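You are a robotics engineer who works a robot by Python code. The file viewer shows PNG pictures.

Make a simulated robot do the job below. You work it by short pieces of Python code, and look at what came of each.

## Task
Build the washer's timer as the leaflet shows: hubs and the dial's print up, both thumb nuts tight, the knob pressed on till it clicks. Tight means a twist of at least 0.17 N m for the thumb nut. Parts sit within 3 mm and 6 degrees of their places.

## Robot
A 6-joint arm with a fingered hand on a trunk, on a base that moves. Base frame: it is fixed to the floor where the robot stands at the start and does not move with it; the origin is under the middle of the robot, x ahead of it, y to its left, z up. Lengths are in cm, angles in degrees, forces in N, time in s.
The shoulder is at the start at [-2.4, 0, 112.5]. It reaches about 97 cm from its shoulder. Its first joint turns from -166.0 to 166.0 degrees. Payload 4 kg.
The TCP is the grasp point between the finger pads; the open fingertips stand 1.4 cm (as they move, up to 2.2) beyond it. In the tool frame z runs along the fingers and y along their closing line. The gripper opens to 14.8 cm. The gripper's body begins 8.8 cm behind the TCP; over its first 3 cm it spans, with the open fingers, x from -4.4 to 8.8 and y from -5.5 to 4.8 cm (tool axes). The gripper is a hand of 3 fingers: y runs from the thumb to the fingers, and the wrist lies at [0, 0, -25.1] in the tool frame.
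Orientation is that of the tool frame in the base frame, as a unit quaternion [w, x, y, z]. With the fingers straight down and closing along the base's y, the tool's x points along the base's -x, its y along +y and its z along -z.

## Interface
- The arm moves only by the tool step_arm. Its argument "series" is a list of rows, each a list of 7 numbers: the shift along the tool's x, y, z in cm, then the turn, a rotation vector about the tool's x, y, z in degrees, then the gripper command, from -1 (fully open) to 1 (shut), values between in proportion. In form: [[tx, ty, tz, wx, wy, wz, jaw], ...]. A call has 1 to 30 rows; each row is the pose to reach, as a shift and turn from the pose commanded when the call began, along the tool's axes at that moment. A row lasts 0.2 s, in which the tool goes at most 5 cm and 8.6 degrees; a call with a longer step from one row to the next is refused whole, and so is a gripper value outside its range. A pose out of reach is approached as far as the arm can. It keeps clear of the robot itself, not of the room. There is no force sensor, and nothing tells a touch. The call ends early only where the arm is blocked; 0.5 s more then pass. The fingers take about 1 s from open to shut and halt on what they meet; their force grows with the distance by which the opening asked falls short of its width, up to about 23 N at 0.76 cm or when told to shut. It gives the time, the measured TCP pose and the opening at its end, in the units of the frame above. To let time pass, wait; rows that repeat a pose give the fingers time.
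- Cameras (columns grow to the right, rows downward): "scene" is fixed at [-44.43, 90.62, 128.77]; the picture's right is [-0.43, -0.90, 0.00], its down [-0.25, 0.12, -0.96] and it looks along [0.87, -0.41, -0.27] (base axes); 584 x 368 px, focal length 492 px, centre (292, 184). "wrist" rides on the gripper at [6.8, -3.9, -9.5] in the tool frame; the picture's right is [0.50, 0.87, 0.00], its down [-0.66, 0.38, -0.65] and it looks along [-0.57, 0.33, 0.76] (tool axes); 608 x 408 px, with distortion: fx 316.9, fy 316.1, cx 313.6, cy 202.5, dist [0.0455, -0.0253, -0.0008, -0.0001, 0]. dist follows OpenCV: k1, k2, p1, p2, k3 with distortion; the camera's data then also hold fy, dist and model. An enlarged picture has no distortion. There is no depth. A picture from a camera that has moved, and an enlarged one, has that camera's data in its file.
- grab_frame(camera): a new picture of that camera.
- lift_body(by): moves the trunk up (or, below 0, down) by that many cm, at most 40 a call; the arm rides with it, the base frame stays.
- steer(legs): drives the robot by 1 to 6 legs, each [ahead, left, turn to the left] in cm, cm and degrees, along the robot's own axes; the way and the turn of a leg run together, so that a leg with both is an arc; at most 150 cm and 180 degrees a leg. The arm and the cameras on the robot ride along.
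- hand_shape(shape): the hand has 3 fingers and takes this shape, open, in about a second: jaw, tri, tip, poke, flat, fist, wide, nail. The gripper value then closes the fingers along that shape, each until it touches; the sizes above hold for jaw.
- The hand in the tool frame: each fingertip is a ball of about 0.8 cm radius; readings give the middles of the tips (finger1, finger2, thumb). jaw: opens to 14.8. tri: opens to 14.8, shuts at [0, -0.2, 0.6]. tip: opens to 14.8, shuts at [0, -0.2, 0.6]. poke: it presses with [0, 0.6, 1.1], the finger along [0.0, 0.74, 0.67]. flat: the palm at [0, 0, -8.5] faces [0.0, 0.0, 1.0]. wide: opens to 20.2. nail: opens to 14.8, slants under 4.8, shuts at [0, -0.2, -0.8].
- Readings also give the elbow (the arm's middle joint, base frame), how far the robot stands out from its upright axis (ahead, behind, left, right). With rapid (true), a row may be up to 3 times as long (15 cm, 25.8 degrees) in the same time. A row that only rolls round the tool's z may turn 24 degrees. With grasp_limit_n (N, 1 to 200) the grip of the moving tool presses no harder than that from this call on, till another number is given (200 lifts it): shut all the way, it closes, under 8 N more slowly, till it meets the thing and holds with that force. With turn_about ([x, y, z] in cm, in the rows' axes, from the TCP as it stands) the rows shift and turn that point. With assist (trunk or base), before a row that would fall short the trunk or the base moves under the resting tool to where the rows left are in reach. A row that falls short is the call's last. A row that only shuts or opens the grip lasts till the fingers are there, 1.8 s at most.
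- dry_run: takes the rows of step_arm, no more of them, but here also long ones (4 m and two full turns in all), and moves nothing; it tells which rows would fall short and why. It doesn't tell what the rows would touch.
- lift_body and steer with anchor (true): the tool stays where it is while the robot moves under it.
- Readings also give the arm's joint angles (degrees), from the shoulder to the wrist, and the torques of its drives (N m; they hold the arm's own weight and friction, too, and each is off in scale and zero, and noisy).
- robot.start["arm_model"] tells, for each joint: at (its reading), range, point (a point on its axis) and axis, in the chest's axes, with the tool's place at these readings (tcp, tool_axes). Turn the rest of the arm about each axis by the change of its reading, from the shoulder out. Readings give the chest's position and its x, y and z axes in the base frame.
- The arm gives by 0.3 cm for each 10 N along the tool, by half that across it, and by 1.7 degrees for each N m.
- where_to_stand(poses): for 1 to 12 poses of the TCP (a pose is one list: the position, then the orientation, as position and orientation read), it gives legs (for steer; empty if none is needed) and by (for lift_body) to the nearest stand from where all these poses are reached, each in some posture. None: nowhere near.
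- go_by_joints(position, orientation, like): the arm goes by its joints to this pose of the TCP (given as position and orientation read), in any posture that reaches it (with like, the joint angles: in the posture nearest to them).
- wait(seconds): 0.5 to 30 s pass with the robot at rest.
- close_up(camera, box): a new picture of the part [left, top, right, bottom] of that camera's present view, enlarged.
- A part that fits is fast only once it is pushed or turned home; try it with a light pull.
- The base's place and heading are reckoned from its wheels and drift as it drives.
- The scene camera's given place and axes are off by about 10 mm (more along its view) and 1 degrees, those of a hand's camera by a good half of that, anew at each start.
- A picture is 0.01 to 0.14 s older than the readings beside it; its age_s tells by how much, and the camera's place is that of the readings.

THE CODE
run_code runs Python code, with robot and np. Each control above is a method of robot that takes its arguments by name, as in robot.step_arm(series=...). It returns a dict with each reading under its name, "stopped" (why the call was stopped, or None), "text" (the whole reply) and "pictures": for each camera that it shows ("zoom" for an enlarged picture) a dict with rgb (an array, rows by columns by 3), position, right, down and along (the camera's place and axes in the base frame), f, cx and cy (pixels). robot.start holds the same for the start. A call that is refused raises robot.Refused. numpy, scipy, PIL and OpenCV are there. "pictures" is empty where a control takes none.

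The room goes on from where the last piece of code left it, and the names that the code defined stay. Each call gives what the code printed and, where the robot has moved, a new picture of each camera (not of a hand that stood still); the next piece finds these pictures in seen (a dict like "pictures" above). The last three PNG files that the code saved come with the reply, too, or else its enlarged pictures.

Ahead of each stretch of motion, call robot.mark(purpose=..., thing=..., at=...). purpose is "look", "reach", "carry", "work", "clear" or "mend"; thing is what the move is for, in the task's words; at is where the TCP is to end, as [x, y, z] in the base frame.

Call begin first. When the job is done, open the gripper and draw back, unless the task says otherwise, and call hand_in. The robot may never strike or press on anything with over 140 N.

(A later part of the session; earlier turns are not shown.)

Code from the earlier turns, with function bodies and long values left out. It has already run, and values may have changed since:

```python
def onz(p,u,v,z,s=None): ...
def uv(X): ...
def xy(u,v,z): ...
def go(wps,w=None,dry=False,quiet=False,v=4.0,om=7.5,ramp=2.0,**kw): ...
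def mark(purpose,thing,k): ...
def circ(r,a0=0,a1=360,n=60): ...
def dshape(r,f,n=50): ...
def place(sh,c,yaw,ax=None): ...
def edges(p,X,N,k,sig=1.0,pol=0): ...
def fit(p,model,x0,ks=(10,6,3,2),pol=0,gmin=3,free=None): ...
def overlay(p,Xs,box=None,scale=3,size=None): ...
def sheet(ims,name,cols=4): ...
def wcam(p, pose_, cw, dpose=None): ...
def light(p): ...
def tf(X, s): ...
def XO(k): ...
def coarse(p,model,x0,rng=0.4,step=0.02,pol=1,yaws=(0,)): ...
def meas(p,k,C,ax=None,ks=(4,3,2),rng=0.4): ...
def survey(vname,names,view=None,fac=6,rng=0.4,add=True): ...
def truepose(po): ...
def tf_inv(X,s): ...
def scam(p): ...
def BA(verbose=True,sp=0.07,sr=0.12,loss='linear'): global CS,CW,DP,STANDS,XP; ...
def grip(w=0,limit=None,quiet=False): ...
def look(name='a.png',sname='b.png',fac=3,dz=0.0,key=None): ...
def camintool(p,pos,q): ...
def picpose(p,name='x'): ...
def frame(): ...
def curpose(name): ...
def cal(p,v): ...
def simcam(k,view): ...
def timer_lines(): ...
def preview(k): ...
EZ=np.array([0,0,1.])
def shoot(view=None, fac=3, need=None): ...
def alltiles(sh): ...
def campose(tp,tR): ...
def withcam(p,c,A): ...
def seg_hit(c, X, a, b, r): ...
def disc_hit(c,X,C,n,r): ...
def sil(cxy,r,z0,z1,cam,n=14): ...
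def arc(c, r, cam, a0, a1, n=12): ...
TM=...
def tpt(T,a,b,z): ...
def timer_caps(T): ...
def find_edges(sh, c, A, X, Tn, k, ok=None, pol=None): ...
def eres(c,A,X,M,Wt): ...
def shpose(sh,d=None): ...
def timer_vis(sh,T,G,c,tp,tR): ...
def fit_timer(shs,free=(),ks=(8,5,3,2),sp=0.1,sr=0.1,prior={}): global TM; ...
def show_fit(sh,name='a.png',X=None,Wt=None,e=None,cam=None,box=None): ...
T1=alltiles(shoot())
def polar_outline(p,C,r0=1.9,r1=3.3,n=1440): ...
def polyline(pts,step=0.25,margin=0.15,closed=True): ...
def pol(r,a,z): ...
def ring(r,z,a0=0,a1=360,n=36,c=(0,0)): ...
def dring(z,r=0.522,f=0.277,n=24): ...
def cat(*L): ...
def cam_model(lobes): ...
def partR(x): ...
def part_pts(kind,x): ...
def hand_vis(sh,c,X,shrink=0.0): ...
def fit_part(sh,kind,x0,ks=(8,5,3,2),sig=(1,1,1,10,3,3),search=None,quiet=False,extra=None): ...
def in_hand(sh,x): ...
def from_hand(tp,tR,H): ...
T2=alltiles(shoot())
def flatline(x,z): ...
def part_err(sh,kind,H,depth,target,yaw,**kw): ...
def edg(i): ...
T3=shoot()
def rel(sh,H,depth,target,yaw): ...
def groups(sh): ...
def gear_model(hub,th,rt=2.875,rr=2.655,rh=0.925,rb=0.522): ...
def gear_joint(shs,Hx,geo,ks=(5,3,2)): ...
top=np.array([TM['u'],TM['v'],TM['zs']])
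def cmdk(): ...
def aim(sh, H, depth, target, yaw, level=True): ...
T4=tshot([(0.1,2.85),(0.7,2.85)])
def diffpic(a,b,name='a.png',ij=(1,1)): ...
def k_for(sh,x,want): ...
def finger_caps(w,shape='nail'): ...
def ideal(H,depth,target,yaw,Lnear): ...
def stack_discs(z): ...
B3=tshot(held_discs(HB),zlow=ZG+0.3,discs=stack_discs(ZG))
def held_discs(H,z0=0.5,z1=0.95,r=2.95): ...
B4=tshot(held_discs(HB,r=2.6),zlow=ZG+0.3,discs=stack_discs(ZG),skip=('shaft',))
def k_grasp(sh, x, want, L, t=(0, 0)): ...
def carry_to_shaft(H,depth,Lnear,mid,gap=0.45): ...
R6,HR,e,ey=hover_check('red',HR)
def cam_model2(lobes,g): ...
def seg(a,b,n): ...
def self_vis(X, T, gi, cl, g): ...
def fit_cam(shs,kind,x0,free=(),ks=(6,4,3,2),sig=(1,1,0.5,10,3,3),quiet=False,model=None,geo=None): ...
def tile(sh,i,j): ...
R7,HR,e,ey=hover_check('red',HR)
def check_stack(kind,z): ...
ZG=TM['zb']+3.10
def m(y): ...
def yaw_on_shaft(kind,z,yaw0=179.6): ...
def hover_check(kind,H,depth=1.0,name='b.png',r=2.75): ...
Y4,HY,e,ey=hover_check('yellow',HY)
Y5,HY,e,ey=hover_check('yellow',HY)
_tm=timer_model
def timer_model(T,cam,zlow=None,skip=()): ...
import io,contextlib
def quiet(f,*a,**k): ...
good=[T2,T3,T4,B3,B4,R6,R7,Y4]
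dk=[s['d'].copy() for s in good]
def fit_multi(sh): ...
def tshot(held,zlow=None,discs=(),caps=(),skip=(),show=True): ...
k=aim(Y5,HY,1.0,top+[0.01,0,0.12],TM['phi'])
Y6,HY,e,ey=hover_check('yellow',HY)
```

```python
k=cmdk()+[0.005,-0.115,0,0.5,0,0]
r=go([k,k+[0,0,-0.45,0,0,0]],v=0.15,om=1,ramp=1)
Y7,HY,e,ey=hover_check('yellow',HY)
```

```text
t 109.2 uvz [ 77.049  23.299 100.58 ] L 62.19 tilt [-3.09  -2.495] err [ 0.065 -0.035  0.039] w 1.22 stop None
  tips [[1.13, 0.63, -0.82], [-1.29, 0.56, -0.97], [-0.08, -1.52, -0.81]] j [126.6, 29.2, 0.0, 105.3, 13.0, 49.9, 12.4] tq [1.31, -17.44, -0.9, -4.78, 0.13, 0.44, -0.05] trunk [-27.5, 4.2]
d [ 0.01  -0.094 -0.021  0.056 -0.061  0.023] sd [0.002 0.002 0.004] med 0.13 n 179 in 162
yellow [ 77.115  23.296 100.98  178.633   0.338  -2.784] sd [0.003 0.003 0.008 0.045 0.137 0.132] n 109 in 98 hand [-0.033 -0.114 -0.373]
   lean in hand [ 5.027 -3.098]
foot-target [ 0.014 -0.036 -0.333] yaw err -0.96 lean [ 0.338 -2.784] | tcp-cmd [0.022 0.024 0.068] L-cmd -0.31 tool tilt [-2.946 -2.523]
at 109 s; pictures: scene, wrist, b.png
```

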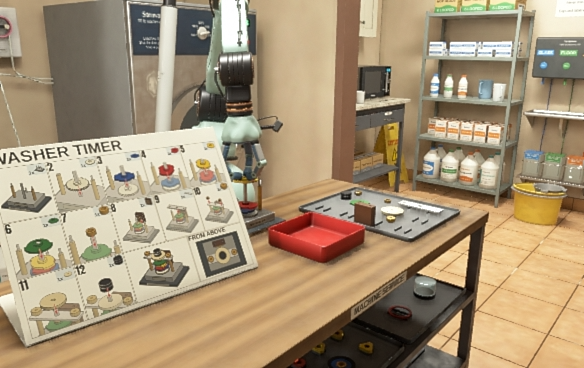

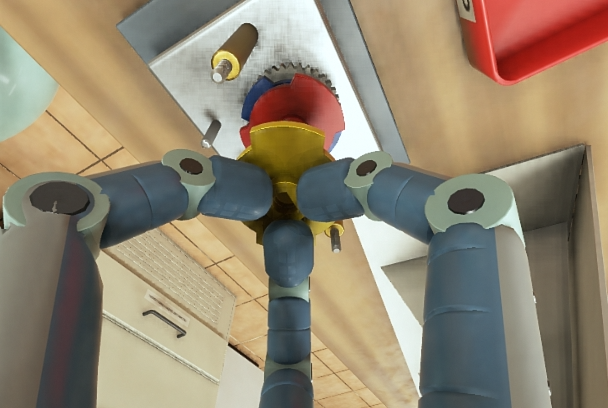

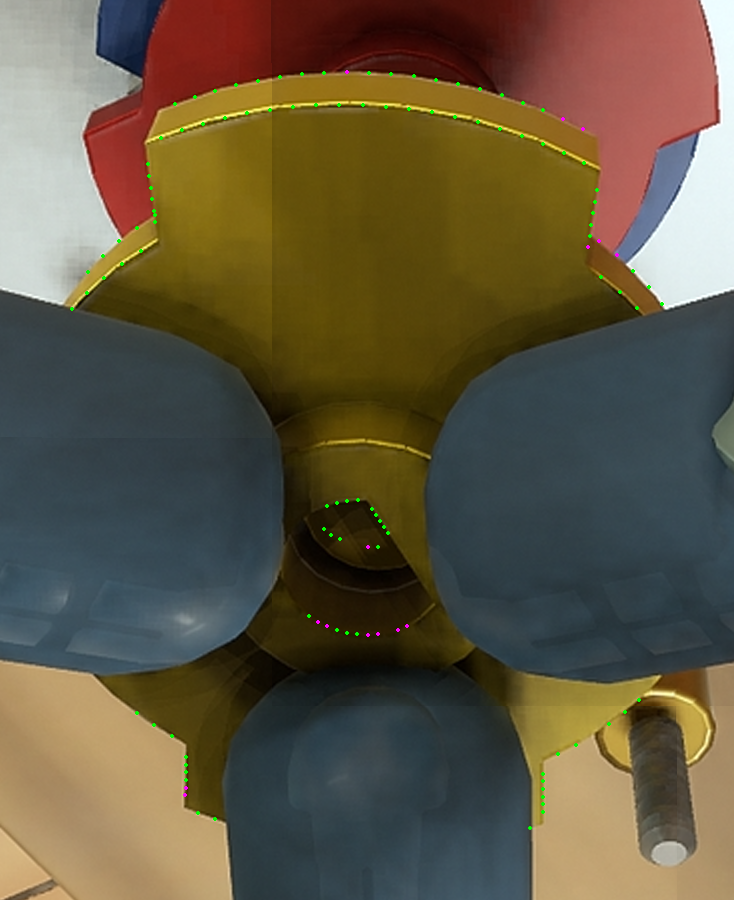

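```python
k=cmdk()+[-0.015,0.06,-0.1,0.5,0,0]
r=go([k,k+[0,0,-0.5,0.3,0,0]],v=0.2,om=1,ramp=1)
Y8,HY,e,ey=hover_check('yellow',HY)
```

```text
t 110.6 uvz [77.072 23.248 99.95 ] L 62.95 tilt [-2.947 -2.618] err [ 0.103 -0.147  0.009] w 1.21 stop None
  tips [[1.23, 0.61, -0.86], [-1.29, 0.56, -0.97], [-0.08, -1.52, -0.81]] j [126.6, 29.9, 0.0, 105.5, 13.2, 49.1, 11.3] tq [1.75, -17.83, -0.84, -4.9, 0.2, 0.27, -0.13] trunk [-27.5, 4.2]
d [ 0.007 -0.098  0.025  0.112 -0.064 -0.054] sd [0.002 0.002 0.004] med 0.13 n 175 in 154
yellow [ 77.117  23.333 100.279 180.305   1.736  -2.985] sd [0.003 0.003 0.007 0.049 0.132 0.124] n 113 in 107 hand [-0.011 -0.129 -0.375]
   lean in hand [ 4.023 -4.038]
foot-target [-0.008  0.005 -1.032] yaw err 0.75 lean [ 1.735 -2.985] | tcp-cmd [ 0.049  0.023 -0.037] L-cmd -0.26 tool tilt [-2.909 -2.601]
at 111 s; pictures: scene, wrist, b.png
```

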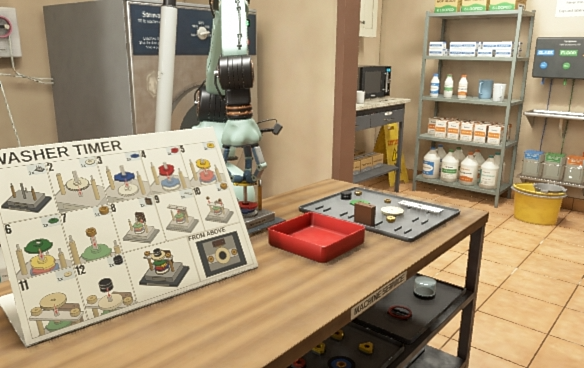

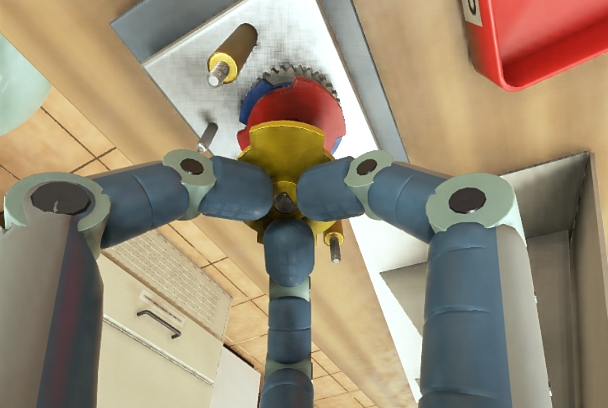

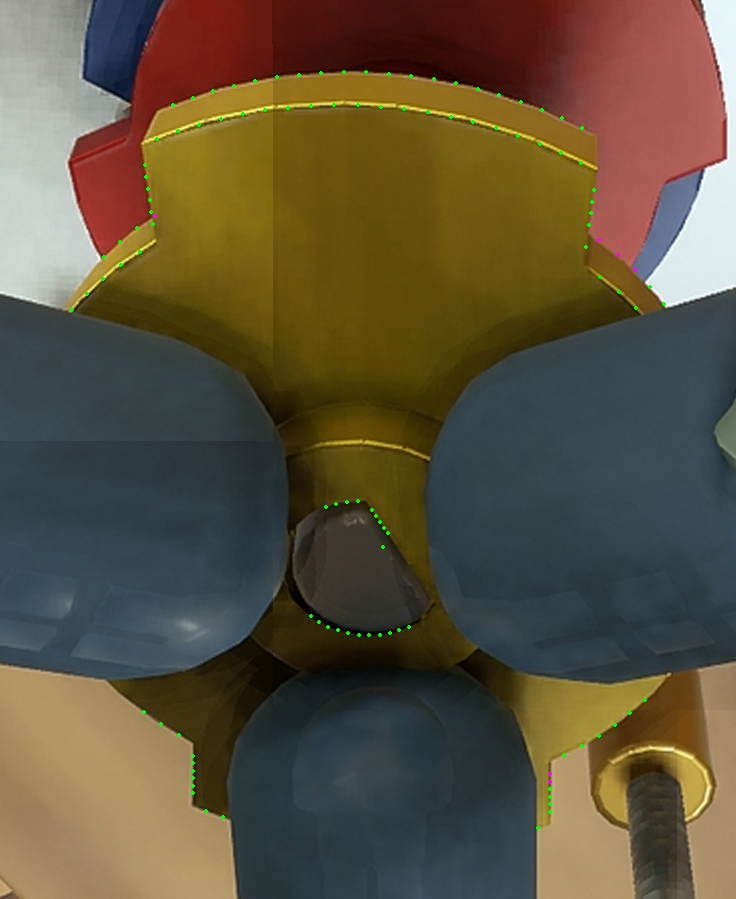

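```python
k=cmdk(); k1=k+[-0.03,0.035,-0.5,-0.5,0.7,-0.7]; k2=k1.copy(); k2[2]=k[2]-(TM['zs']+e[2]-ZG)+0.12
mark('carry','yellow cam',k2)
r=go([k1,k2],v=0.6,om=1,ramp=2)
def yaw_on_shaft(kind,H):
    sh=shoot(); x=from_hand(*shpose(sh),H)
    ex=lambda c,X:~seg_hit(c,X,xy(x[0],x[1],x[2]+0.1),xy(x[0],x[1],TM['zs']),0.62)&~seg_hit(c,X,tpt(TM,0,-4.76,TM['zb']),tpt(TM,0,-4.76,TM['zt']),0.65)
    x=fit_part(sh,kind,x,search=(0.08,[-6,-4,-2,0,2,4,6]),ks=(6,4,3,2),sig=(0.1,0.1,0.1,10,2,2),extra=ex); show_fit(sh,'b.png'); print('hand',in_hand(sh,x)[0]); return x
x=yaw_on_shaft('yellow',HY)
```

```text
t 112.9 uvz [77.042 23.505 95.61 ] L 63.03 tilt [-2.301 -3.241] err [ 0.102  0.076 -0.046] w 1.19 stop None
  tips [[1.23, 0.61, -0.86], [-1.28, 0.69, -0.82], [-0.08, -1.52, -0.81]] j [126.2, 34.3, 0.0, 106.6, 14.5, 44.5, 9.8] tq [2.11, -19.32, -0.59, -5.08, 0.21, -0.04, -0.12] trunk [-27.5, 4.2]
yellow [  77.069   23.29    96.155 -179.392   -0.017   -1.564] sd [0.005 0.006 0.012 0.05  0.223 0.167] n 53 in 41
hand [ 0.223 -0.206 -0.496]
at 113 s; pictures: scene, wrist, b.png
```

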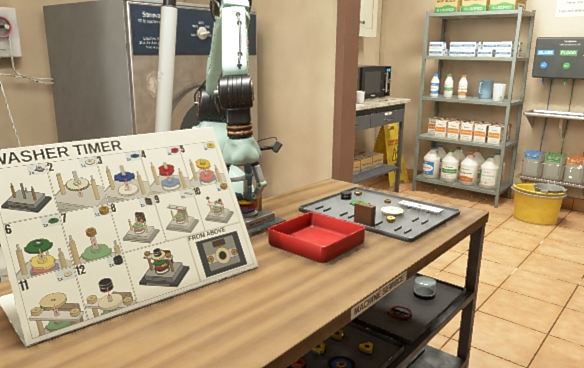

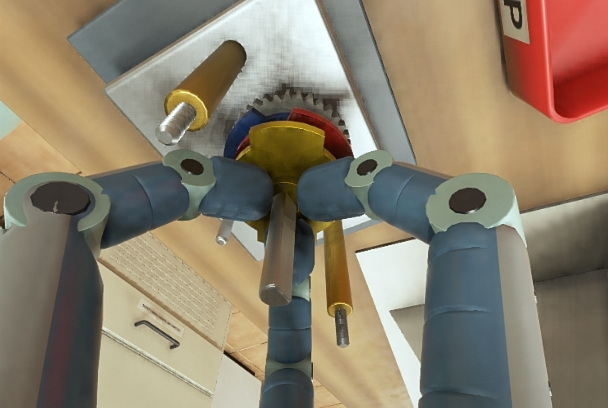

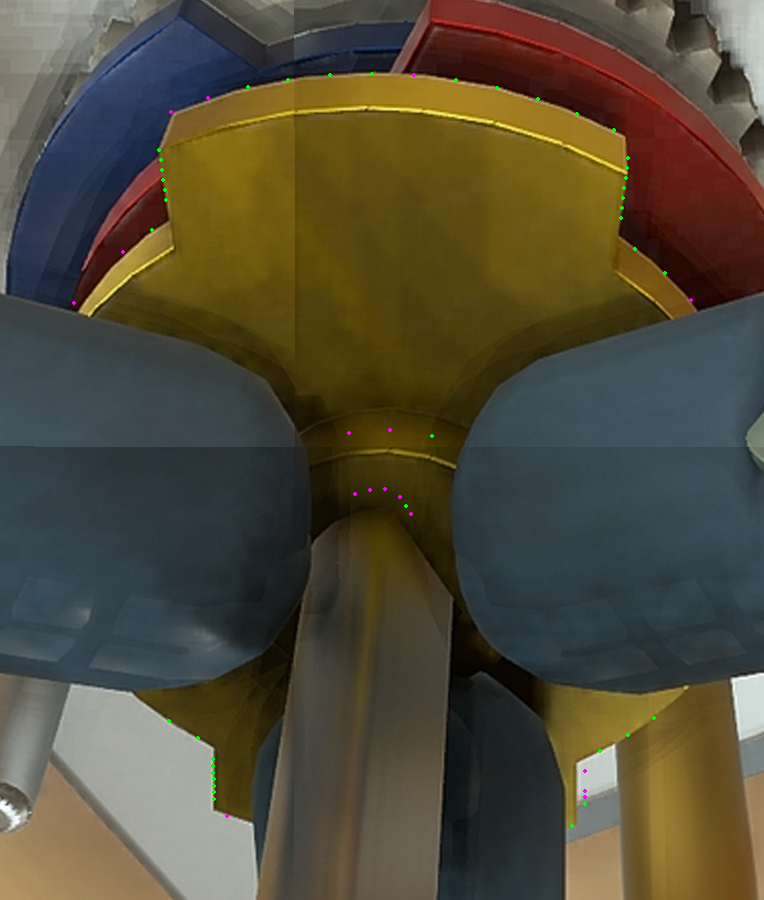

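```python
def yaw_on_shaft(kind,H):
    sh=shoot(); x=fit_cam(sh,kind,from_hand(*shpose(sh),H),ks=(12,8,6,4,3,2)); show_fit(sh,'b.png'); return x
x=yaw_on_shaft('yellow',HY)
if abs((x[3]-179.6+180)%360-180)<2.0:
    k=cmdk(); mark('clear','yellow cam',[k[0],k[1],101.6])
    r=grip(2.9,quiet=True)
    r=go([k+[0,0,3,0,0,0],[TM['u'],TM['v'],101.6,64,0,0]],v=3.0)
    x=check_stack('yellow',ZG+1.0)
```

```text
yellow [  77.214   23.488   96.012 -179.907    1.3      0.063] sd [0.003 0.003 0.009 0.047 0.148 0.128] n 100 in 94 hand [-0.016 -0.115 -0.371]
t 115.3 uvz [ 77.243  23.472 101.6  ] L 63.79 tilt [ 0.38  -0.303] err [0.148 0.092 0.   ] w 2.83 stop None
  tips [[2.01, 1.08, -0.86], [-1.99, 1.07, -0.78], [-0.05, -2.27, -0.8]] j [125.0, 28.8, 0.0, 103.5, 7.9, 52.7, 15.8] tq [1.91, -17.51, -0.81, -5.82, 0.07, 0.18, -0.1] trunk [-27.5, 4.2]
d [-0.103 -0.021  0.004 -0.035 -0.042  0.112] sd [0.002 0.003 0.005] med 0.25 n 255 in 211
yellow [ 77.088  23.385  95.862 178.662  -0.349  -0.429] sd [0.005 0.006 0.017 0.064 0.188 0.201] n 108 in 80
offset [-0.007  0.005  4.087]
at 115 s; pictures: scene, wrist, b.png, a.png
```

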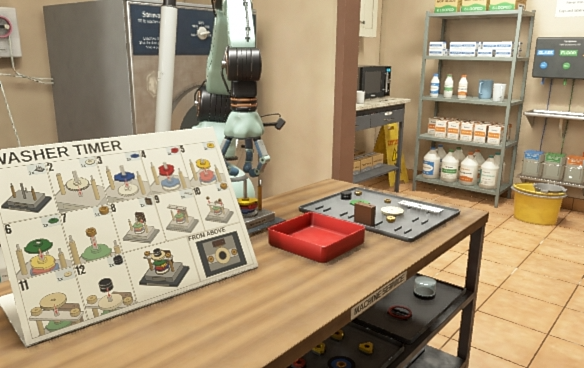

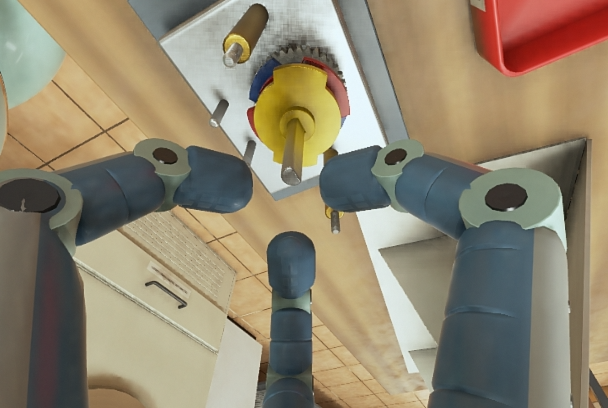

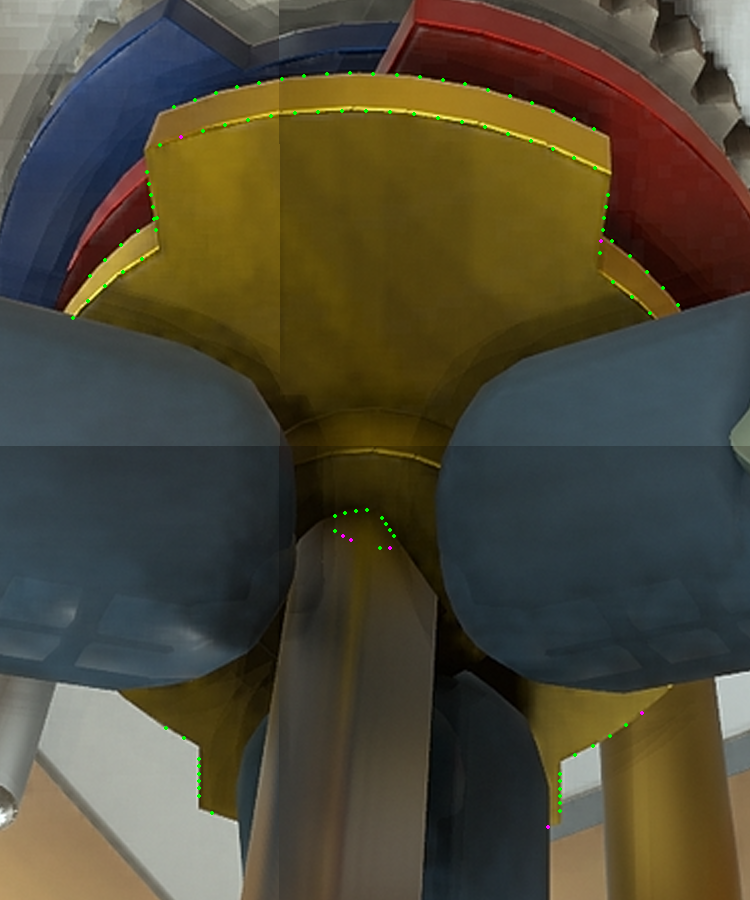

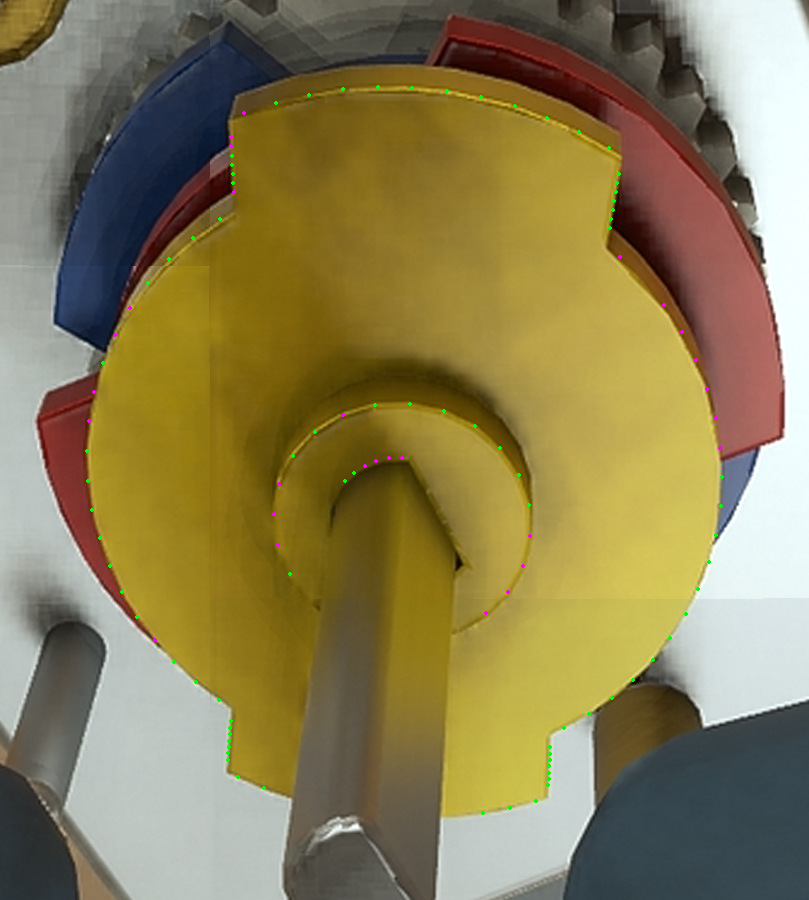

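```python
ZG=TM['zb']+4.08
xg=np.r_[uv(XO('green')),-78.3,0,0]; kh=np.r_[xg[:2],xg[2]+2.3,162,0,0]
wps=[[73.5,10,101.5,102,0,0],[67.2,-8,96,155,0,0],kh]
mark('reach','green cam',xg)
r=go(wps,v=4.0)
G1=shoot()
x=fit_part(G1,'green',xg,search=(0.4,[-2,0,2]),ks=(6,4),sig=(1,1,0.1,10,0.5,0.5),quiet=True)
xg=fit_cam(G1,'green',x); show_fit(G1)
```

```text
t 118.9 uvz [ 66.208 -10.687  91.94 ] L 162.10 tilt [ 0.095 -0.065] err [-0.115 -0.071  0.043] w 2.83 stop None
  tips [[2.01, 1.08, -0.86], [-1.99, 1.07, -0.78], [-0.05, -2.27, -0.8]] j [82.6, 36.3, 0.0, 100.4, 11.2, 42.9, -43.1] tq [2.77, -21.62, -0.94, -4.46, 0.17, 0.01, -0.18] trunk [-27.5, 4.2]
green [ 66.373 -10.523  89.564 -78.69    0.081   0.027] sd [0.003 0.002 0.008 0.138 0.121 0.145] n 178 in 129 hand [ 0.131 -0.129  2.372]
at 119 s; pictures: scene, wrist, a.png
```

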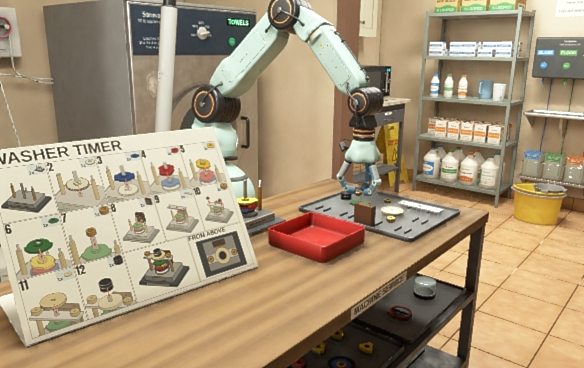

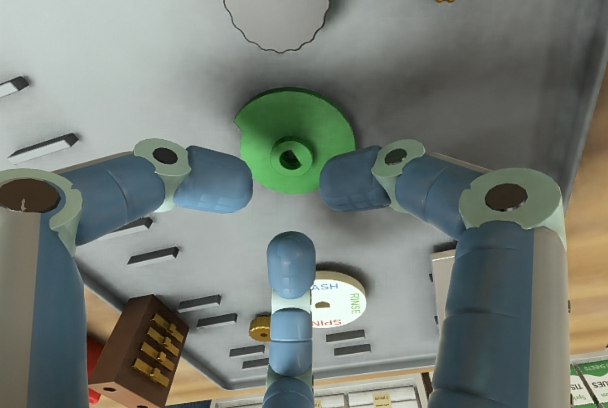

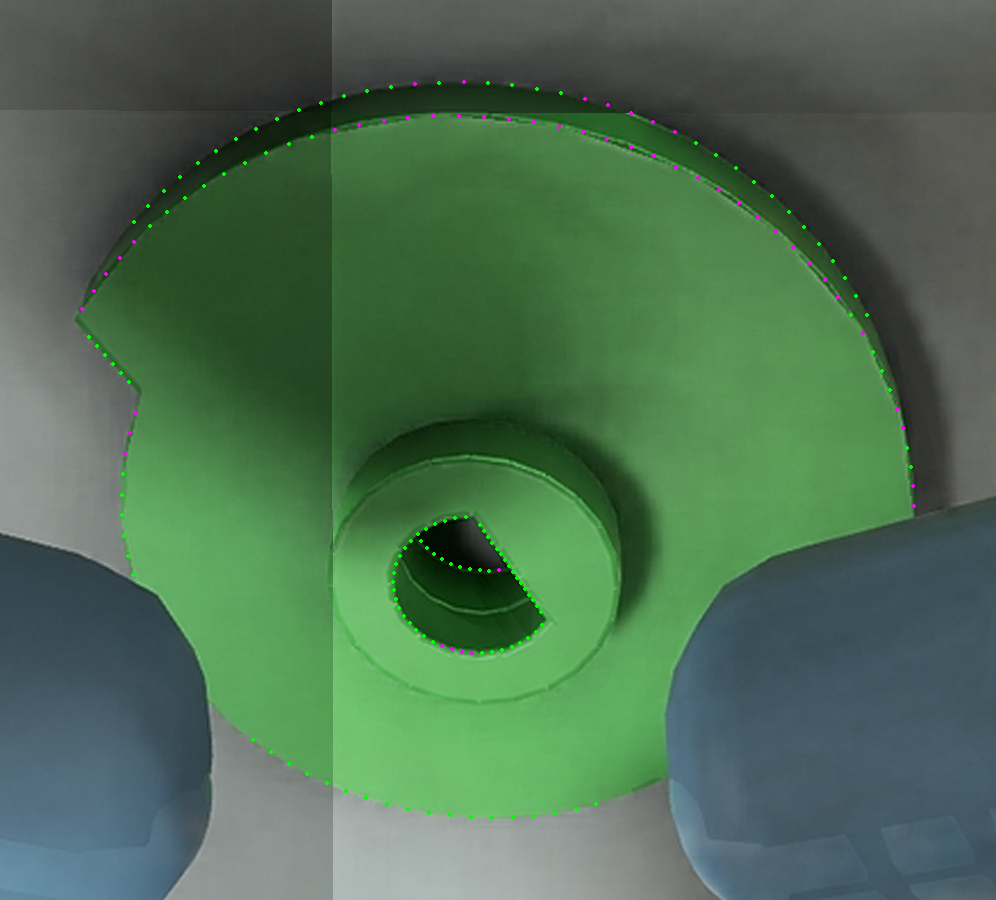

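```python
k=k_grasp(G1,xg,[-0.03,-0.08,-0.52],161.7); print(k)
r=go([k+[0,0,1.2,0,0,0],k],v=1.0,ramp=1.5,quiet=True)
r=grip(0,limit=5)
mark('carry','green cam',[TM['u'],TM['v'],97])
r=go([k+[0,0,2.2,0,0,0]],v=0.8,ramp=1)
G2=shoot(); x=fit_cam(G2,'green',from_hand(*shpose(G2),(np.array([-0.03,-0.08,-0.42]),in_hand(G1,xg)[1])),ks=(12,8,6,4,3,2)); HGr=in_hand(G2,x); show_fit(G2); print(np.degrees(HGr[1].apply(EZ)[:2]))
```

```text
[ 66.47  -10.707  89.006 161.7     0.      0.   ]
t 121.6 uvz [ 66.563 -10.683  89.02 ] L 161.52 tilt [-0.036 -0.254] err [0.093 0.024 0.014] w 1.24 stop None
  tips [[1.05, 0.65, -0.76], [-1.44, 0.74, -0.77], [0.03, -1.56, -0.79]] j [82.1, 38.9, 0.0, 101.4, 12.2, 39.2, -43.3] tq [2.57, -19.84, -0.88, -4.25, 0.06, 0.15, -0.19] trunk [-27.5, 4.2]
t 122.7 uvz [ 66.559 -10.692  91.34 ] L 161.52 tilt [-0.036 -0.254] err [0.089 0.015 0.134] w 1.31 stop None
  tips [[1.04, 0.69, -0.79], [-1.44, 0.74, -0.77], [0.03, -1.56, -0.79]] j [82.3, 36.5, 0.0, 101.3, 11.6, 41.7, -42.7] tq [2.52, -20.52, -0.66, -5.06, 0.07, 0.1, -0.16] trunk [-27.5, 4.2]
green [ 66.459 -10.583  91.692 -78.1     0.497  -2.742] sd [0.004 0.003 0.007 0.294 0.117 0.121] n 121 in 88 hand [-0.112 -0.038 -0.425]
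[2.452 1.518]
at 123 s; pictures: scene, wrist, a.png
```

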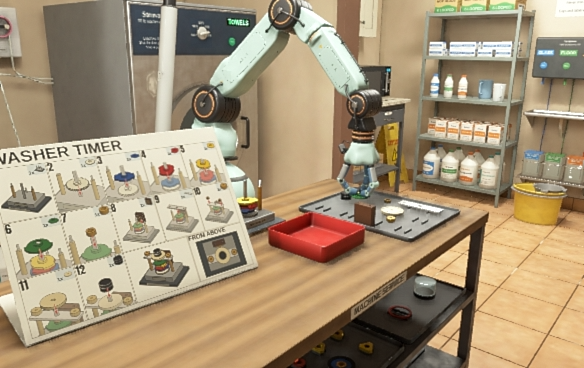

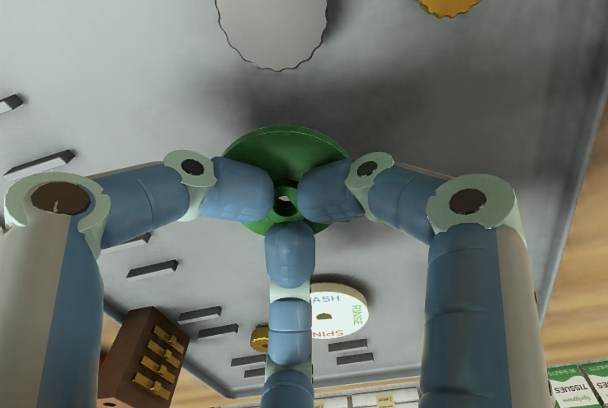

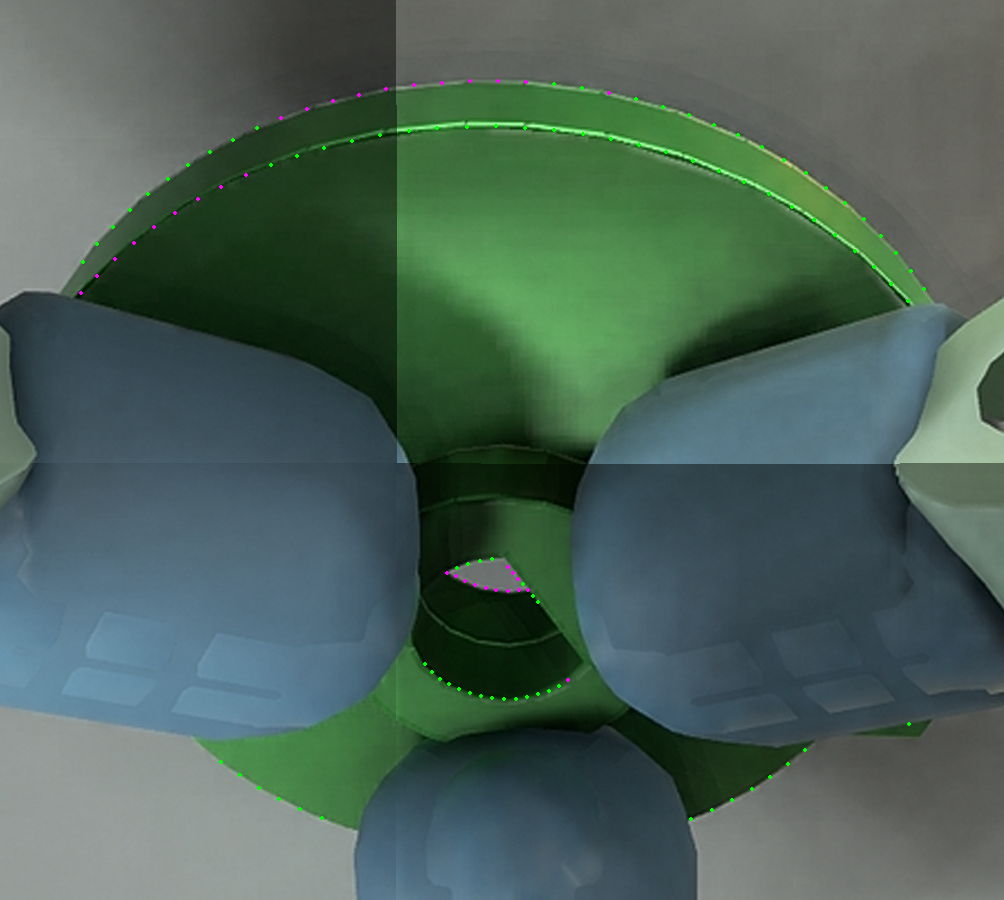

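```python
r=carry_to_shaft(HGr,1.0,60,[[67.5,-7.5,96.5,150,0,0],[72,8,101.5,100,0,0]],gap=0.35)
def hand_vis(sh,c,X,shrink=0.0):
    tp,tR=shpose(sh); ok=np.ones(len(X),bool)
    for i,(a,b,r) in enumerate(finger_caps(sh['w'],sh['shape'])):
        if i%3==0: a=a+(b-a)*0.08; r=1.06
        ok&=~seg_hit(c,X,tp+tR.apply(a),tp+tR.apply(b),r-shrink)
    return ok
G3,HGr,e,ey=hover_check('green',HGr)
```

```text
[ 76.957  23.36  101.245  59.173  -2.882   0.13 ]
t 126.5 uvz [ 77.005  23.295 101.48 ] L 59.41 tilt [-2.637 -0.082] err [ 0.048 -0.065  0.235] w 1.27 stop None
  tips [[1.15, 0.68, -0.72], [-1.29, 0.67, -0.79], [0.03, -1.56, -0.79]] j [125.6, 28.0, 0.0, 105.7, 10.3, 49.1, 17.9] tq [1.36, -18.36, -0.81, -5.6, 0.06, -0.02, -0.06] trunk [-27.5, 4.2]
d [-0.025 -0.008  0.046  0.009 -0.065  0.03 ] sd [0.003 0.002 0.005] med 0.14 n 161 in 147
green [ 77.088  23.399 101.684 179.047  -1.859  -0.752] sd [0.003 0.003 0.007 0.181 0.104 0.119] n 144 in 107 hand [-0.085 -0.044 -0.394]
   lean in hand [4.271 1.461]
foot-target [0.026 0.032 0.372] yaw err -0.57 lean [-1.859 -0.752] | tcp-cmd [0.018 0.035 0.05 ] L-cmd 0.30 tool tilt [-2.582 -0.075]
at 127 s; pictures: scene, wrist, b.png
```

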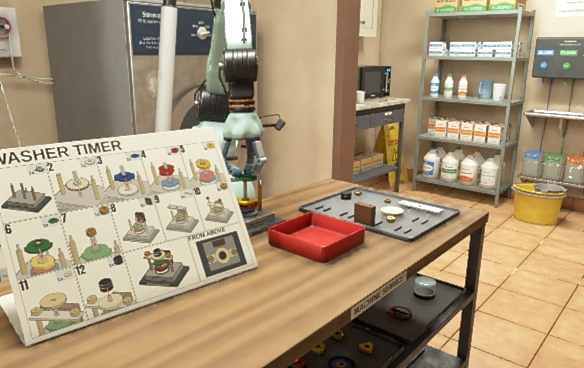

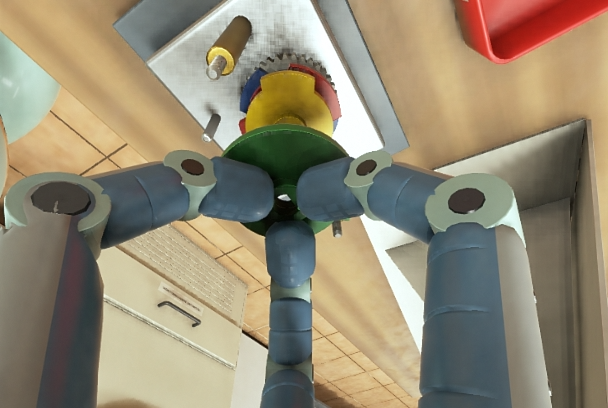

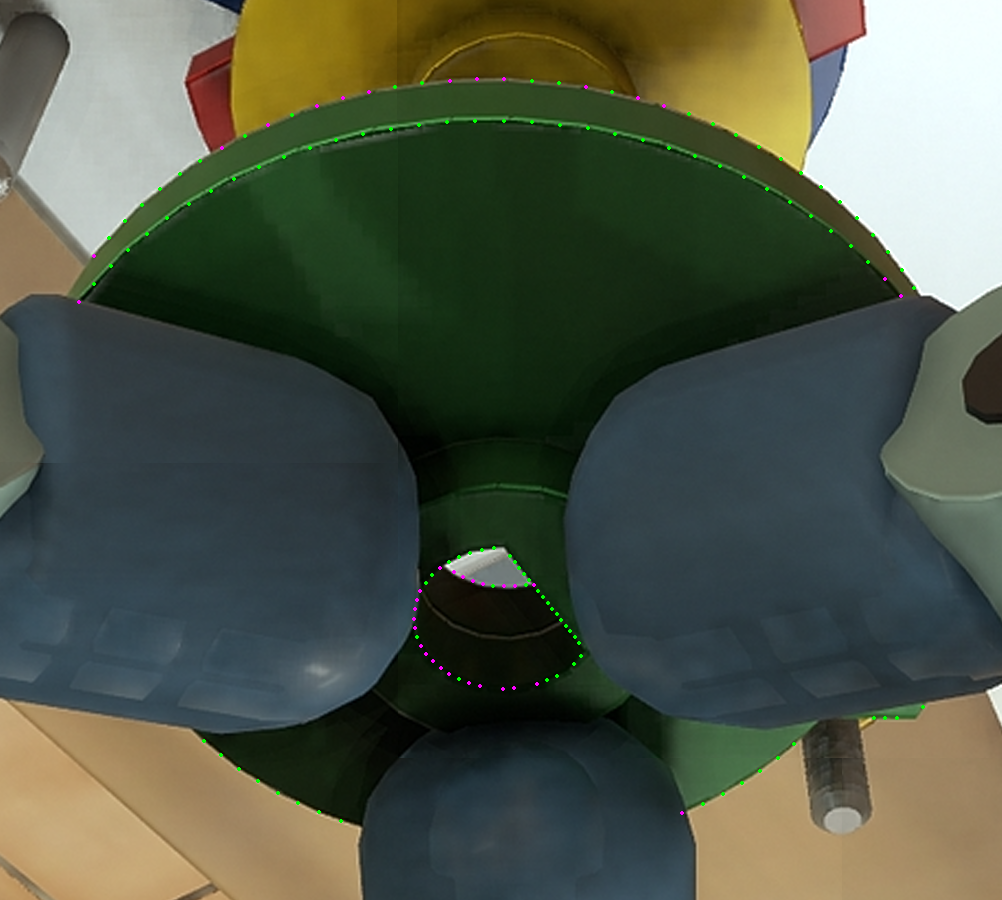

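```python
k=cmdk()+[-0.03,-0.03,-0.15,0.4,0,0]
r=go([k,k+[0,0,-0.65,0,0,0]],v=0.2,om=1,ramp=1)
G4,HGr,e,ey=hover_check('green',HGr)
```

```text
t 128.1 uvz [ 77.141  23.372 100.51 ] L 59.51 tilt [-2.636 -0.085] err [0.214 0.042 0.065] w 1.33 stop None
  tips [[1.12, 0.66, -0.75], [-1.29, 0.67, -0.79], [0.03, -1.56, -0.79]] j [125.4, 28.6, 0.0, 106.2, 10.4, 47.9, 17.9] tq [1.69, -17.88, -0.94, -5.68, 0.21, -0.07, -0.12] trunk [-27.5, 4.2]
d [ 0.034 -0.077 -0.043  0.058 -0.117  0.033] sd [0.002 0.002 0.004] med 0.14 n 172 in 157
green [ 77.073  23.373 100.875 177.503   0.303  -1.063] sd [0.003 0.004 0.008 0.169 0.1   0.127] n 130 in 107 hand [-0.11  -0.047 -0.405]
   lean in hand [2.53  0.199]
foot-target [-0.027  0.011 -0.438] yaw err -2.09 lean [ 0.303 -1.063] | tcp-cmd [0.008 0.03  0.031] L-cmd -0.05 tool tilt [-2.603 -0.01 ]
at 128 s; pictures: scene, wrist, b.png
```

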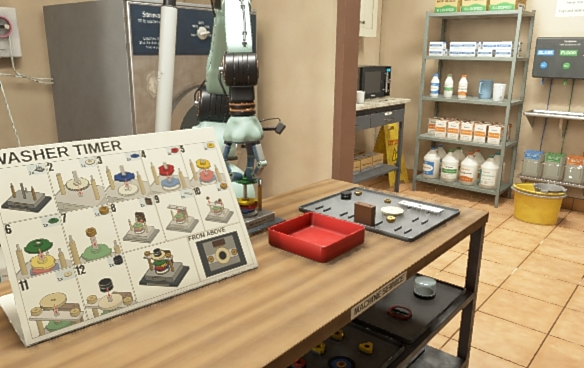

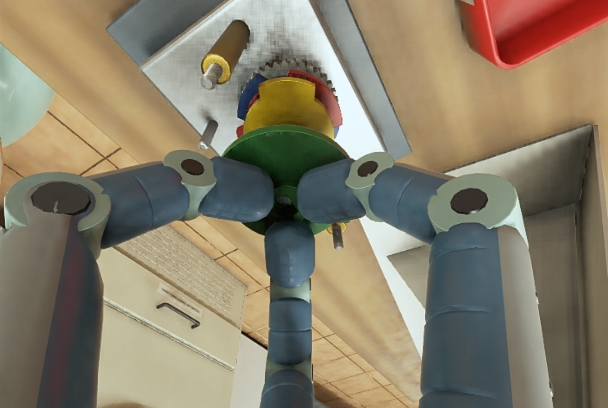

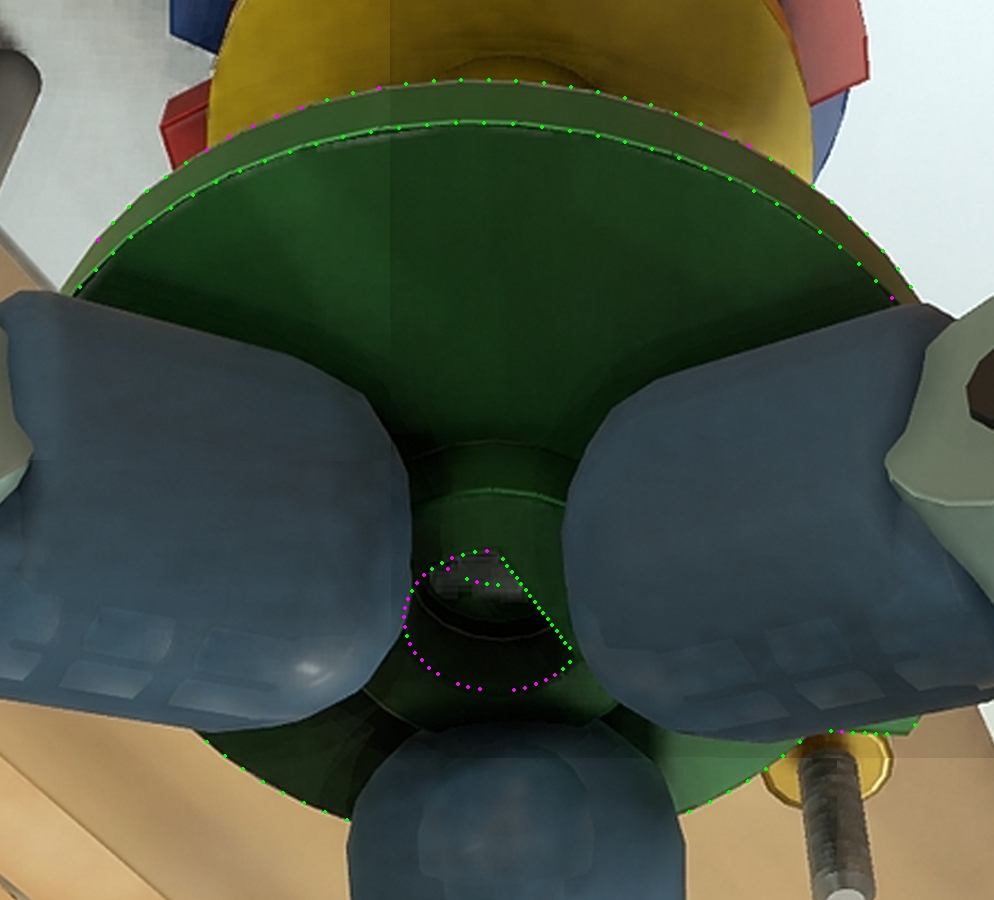

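```python
k=cmdk(); k1=k+[0.01,0.005,-0.6,2.0,0,0]; k2=k1.copy(); k2[2]=k[2]-(TM['zs']+e[2]-ZG)+0.12
mark('carry','green cam',k2)
r=go([k1,k2],v=0.6,om=1,ramp=2)
x=yaw_on_shaft('green',HGr)
```

```text
t 130.4 uvz [77.142 23.318 96.67 ] L 61.41 tilt [-2.747 -0.139] err [ 0.205 -0.017  0.124] w 1.28 stop None
  tips [[1.12, 0.66, -0.75], [-1.29, 0.7, -0.9], [0.03, -1.56, -0.79]] j [125.0, 32.2, 0.0, 108.2, 11.6, 42.5, 14.9] tq [1.75, -18.41, -1.04, -4.81, 0.08, 0.13, -0.1] trunk [-27.5, 4.2]
green [ 77.317  23.401  96.917 181.015  -0.16   -2.929] sd [0.003 0.004 0.008 0.314 0.116 0.13 ] n 121 in 96 hand [-0.054 -0.055 -0.409]
at 130 s; pictures: scene, wrist, b.png
```

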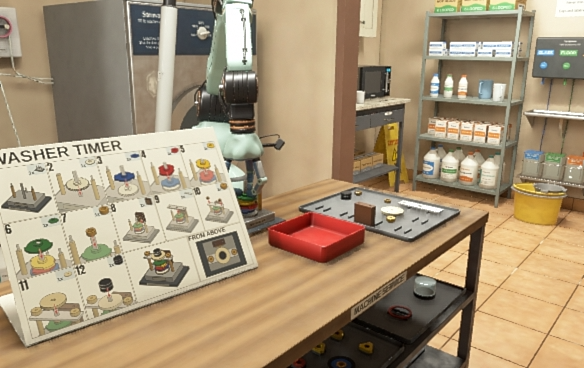

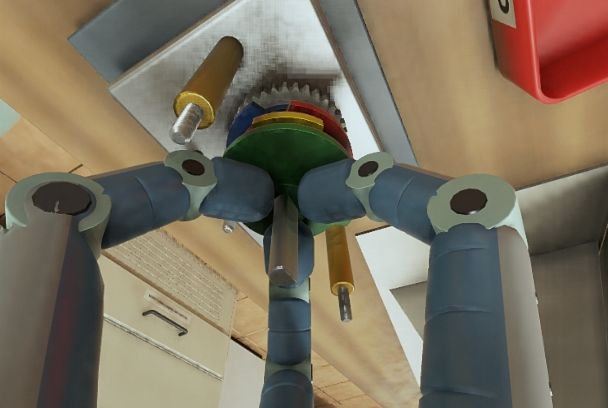

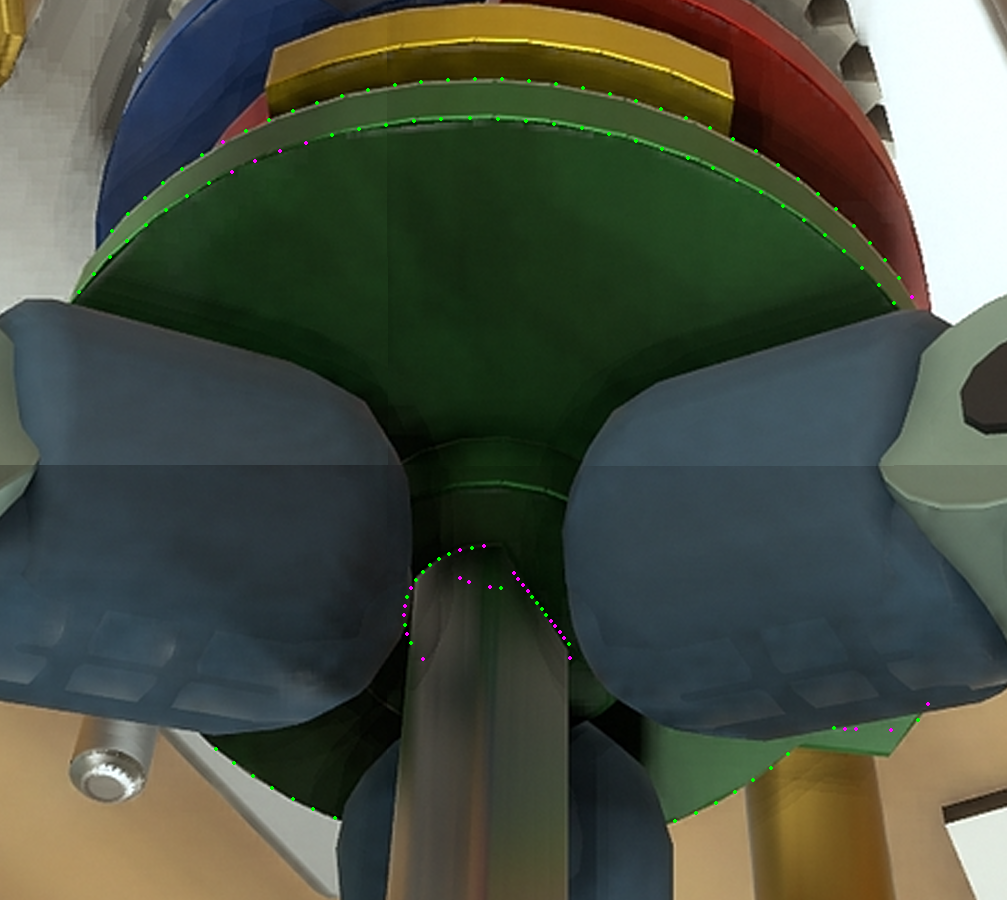

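```python
def yaw_on_shaft(kind,H):
    sh=shoot(); x0=from_hand(*shpose(sh),H); best=None
    for dy in (-6,-4,-2,0,2,4,6):
        x=fit_cam(sh,kind,x0+[0,0,0,dy,0,0],ks=(8,6,4,3,2),quiet=True); e_,W_,_=sh['out']; sc=((np.abs(e_)<0.6*W_)&(W_>0.3)).sum(); print(dy,round(x[3]%360,2),sc,end='; ')
        if best is None or sc>best[0]: best=(sc,x)
    x=fit_cam(sh,kind,best[1],ks=(3,2)); show_fit(sh,'b.png'); return x
x=yaw_on_shaft('green',HGr)
```

```text
-6 175.97 114; -4 175.97 114; -2 176.91 111; 0 181.3 95; 2 182.44 98; 4 182.54 100; 6 176.91 111; green [ 77.316  23.402  96.917 175.97   -0.202  -2.933] sd [0.003 0.004 0.008 0.152 0.105 0.127] n 128 in 114 hand [-0.053 -0.053 -0.409]
at 130 s; pictures: b.png
```

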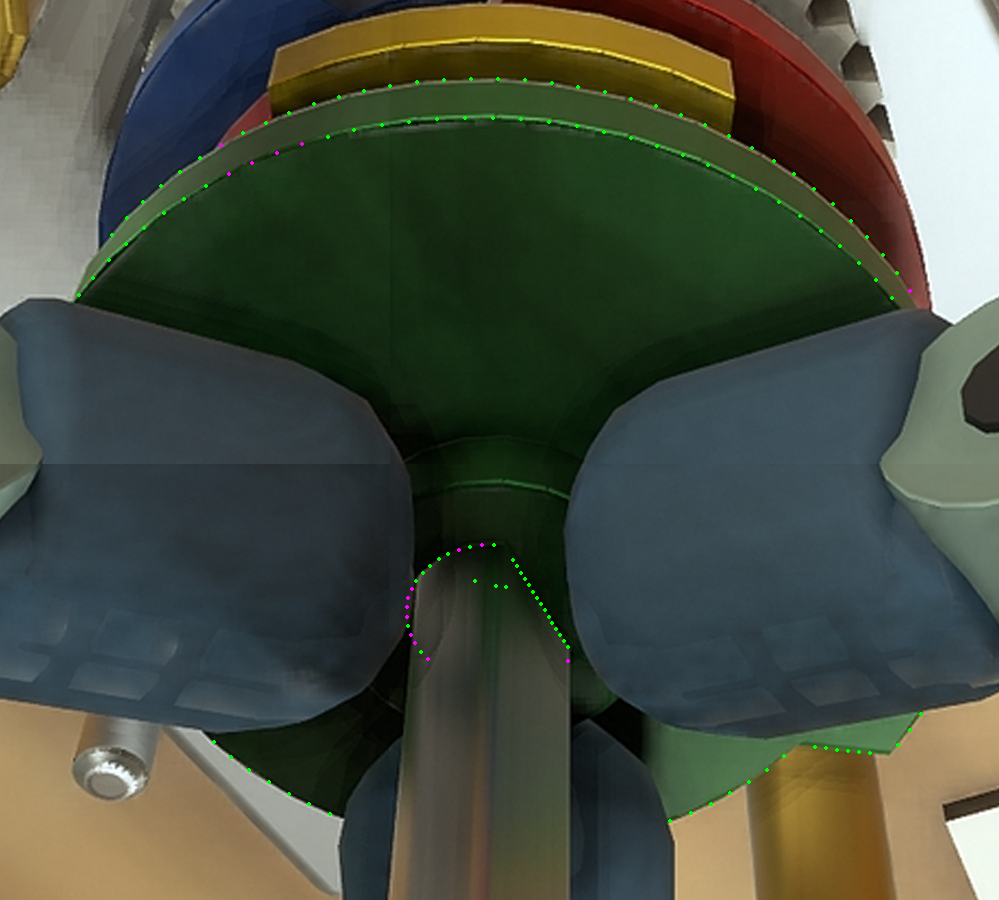

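```python
HGr=in_hand(shoot(),x)
k=cmdk()+[0,0.02,-0.08,3.9,0,0]
r=go([k],v=0.2,om=1.5,ramp=1)
x=yaw_on_shaft('green',HGr)
if abs((x[3]-179.6+180)%360-180)<2.0:
    k=cmdk(); mark('clear','green cam',[k[0],k[1],101.6])
    r=grip(2.9,quiet=True)
    r=go([k+[0,0,2.5,0,0,0],[TM['u'],TM['v'],101.6,66,0,0]],v=3.0)
    x=check_stack('green',ZG+1.0)
```

```text
t 131.5 uvz [77.188 23.354 96.6  ] L 65.57 tilt [-2.9    0.088] err [ 0.251 -0.001  0.134] w 1.26 stop None
  tips [[1.16, 0.69, -0.81], [-1.29, 0.72, -0.82], [0.03, -1.56, -0.79]] j [125.0, 32.1, 0.0, 108.5, 11.8, 42.0, 10.5] tq [2.09, -18.13, -0.91, -5.21, 0.18, 0.29, -0.08] trunk [-27.5, 4.2]
-6 174.12 92; -4 175.35 91; -2 176.7 95; 0 180.74 110; 2 180.74 110; 4 180.74 110; 6 184.67 100; green [  77.235   23.316   96.912 -179.258    0.288   -1.264] sd [0.003 0.004 0.008 0.159 0.108 0.123] n 128 in 109 hand [-0.056 -0.054 -0.382]
t 133.8 uvz [ 77.21   23.356 101.6  ] L 65.79 tilt [ 0.129 -0.099] err [ 0.115 -0.024  0.   ] w 2.83 stop None
  tips [[1.94, 1.09, -0.8], [-1.93, 1.06, -0.83], [-0.11, -2.17, -0.84]] j [124.9, 28.8, 0.0, 103.7, 7.8, 52.3, 14.0] tq [2.4, -18.49, -1.0, -5.74, 0.06, 0.15, -0.12] trunk [-27.5, 4.2]
d [-0.121 -0.105  0.07   0.085 -0.042 -0.016] sd [0.002 0.003 0.005] med 0.30 n 249 in 195
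green [ 77.083  23.347  96.867 181.487  -0.319   0.118] sd [0.004 0.006 0.014 0.137 0.176 0.201] n 95 in 66
offset [-0.012 -0.033  5.091]
at 134 s; pictures: scene, wrist, b.png, a.png
```

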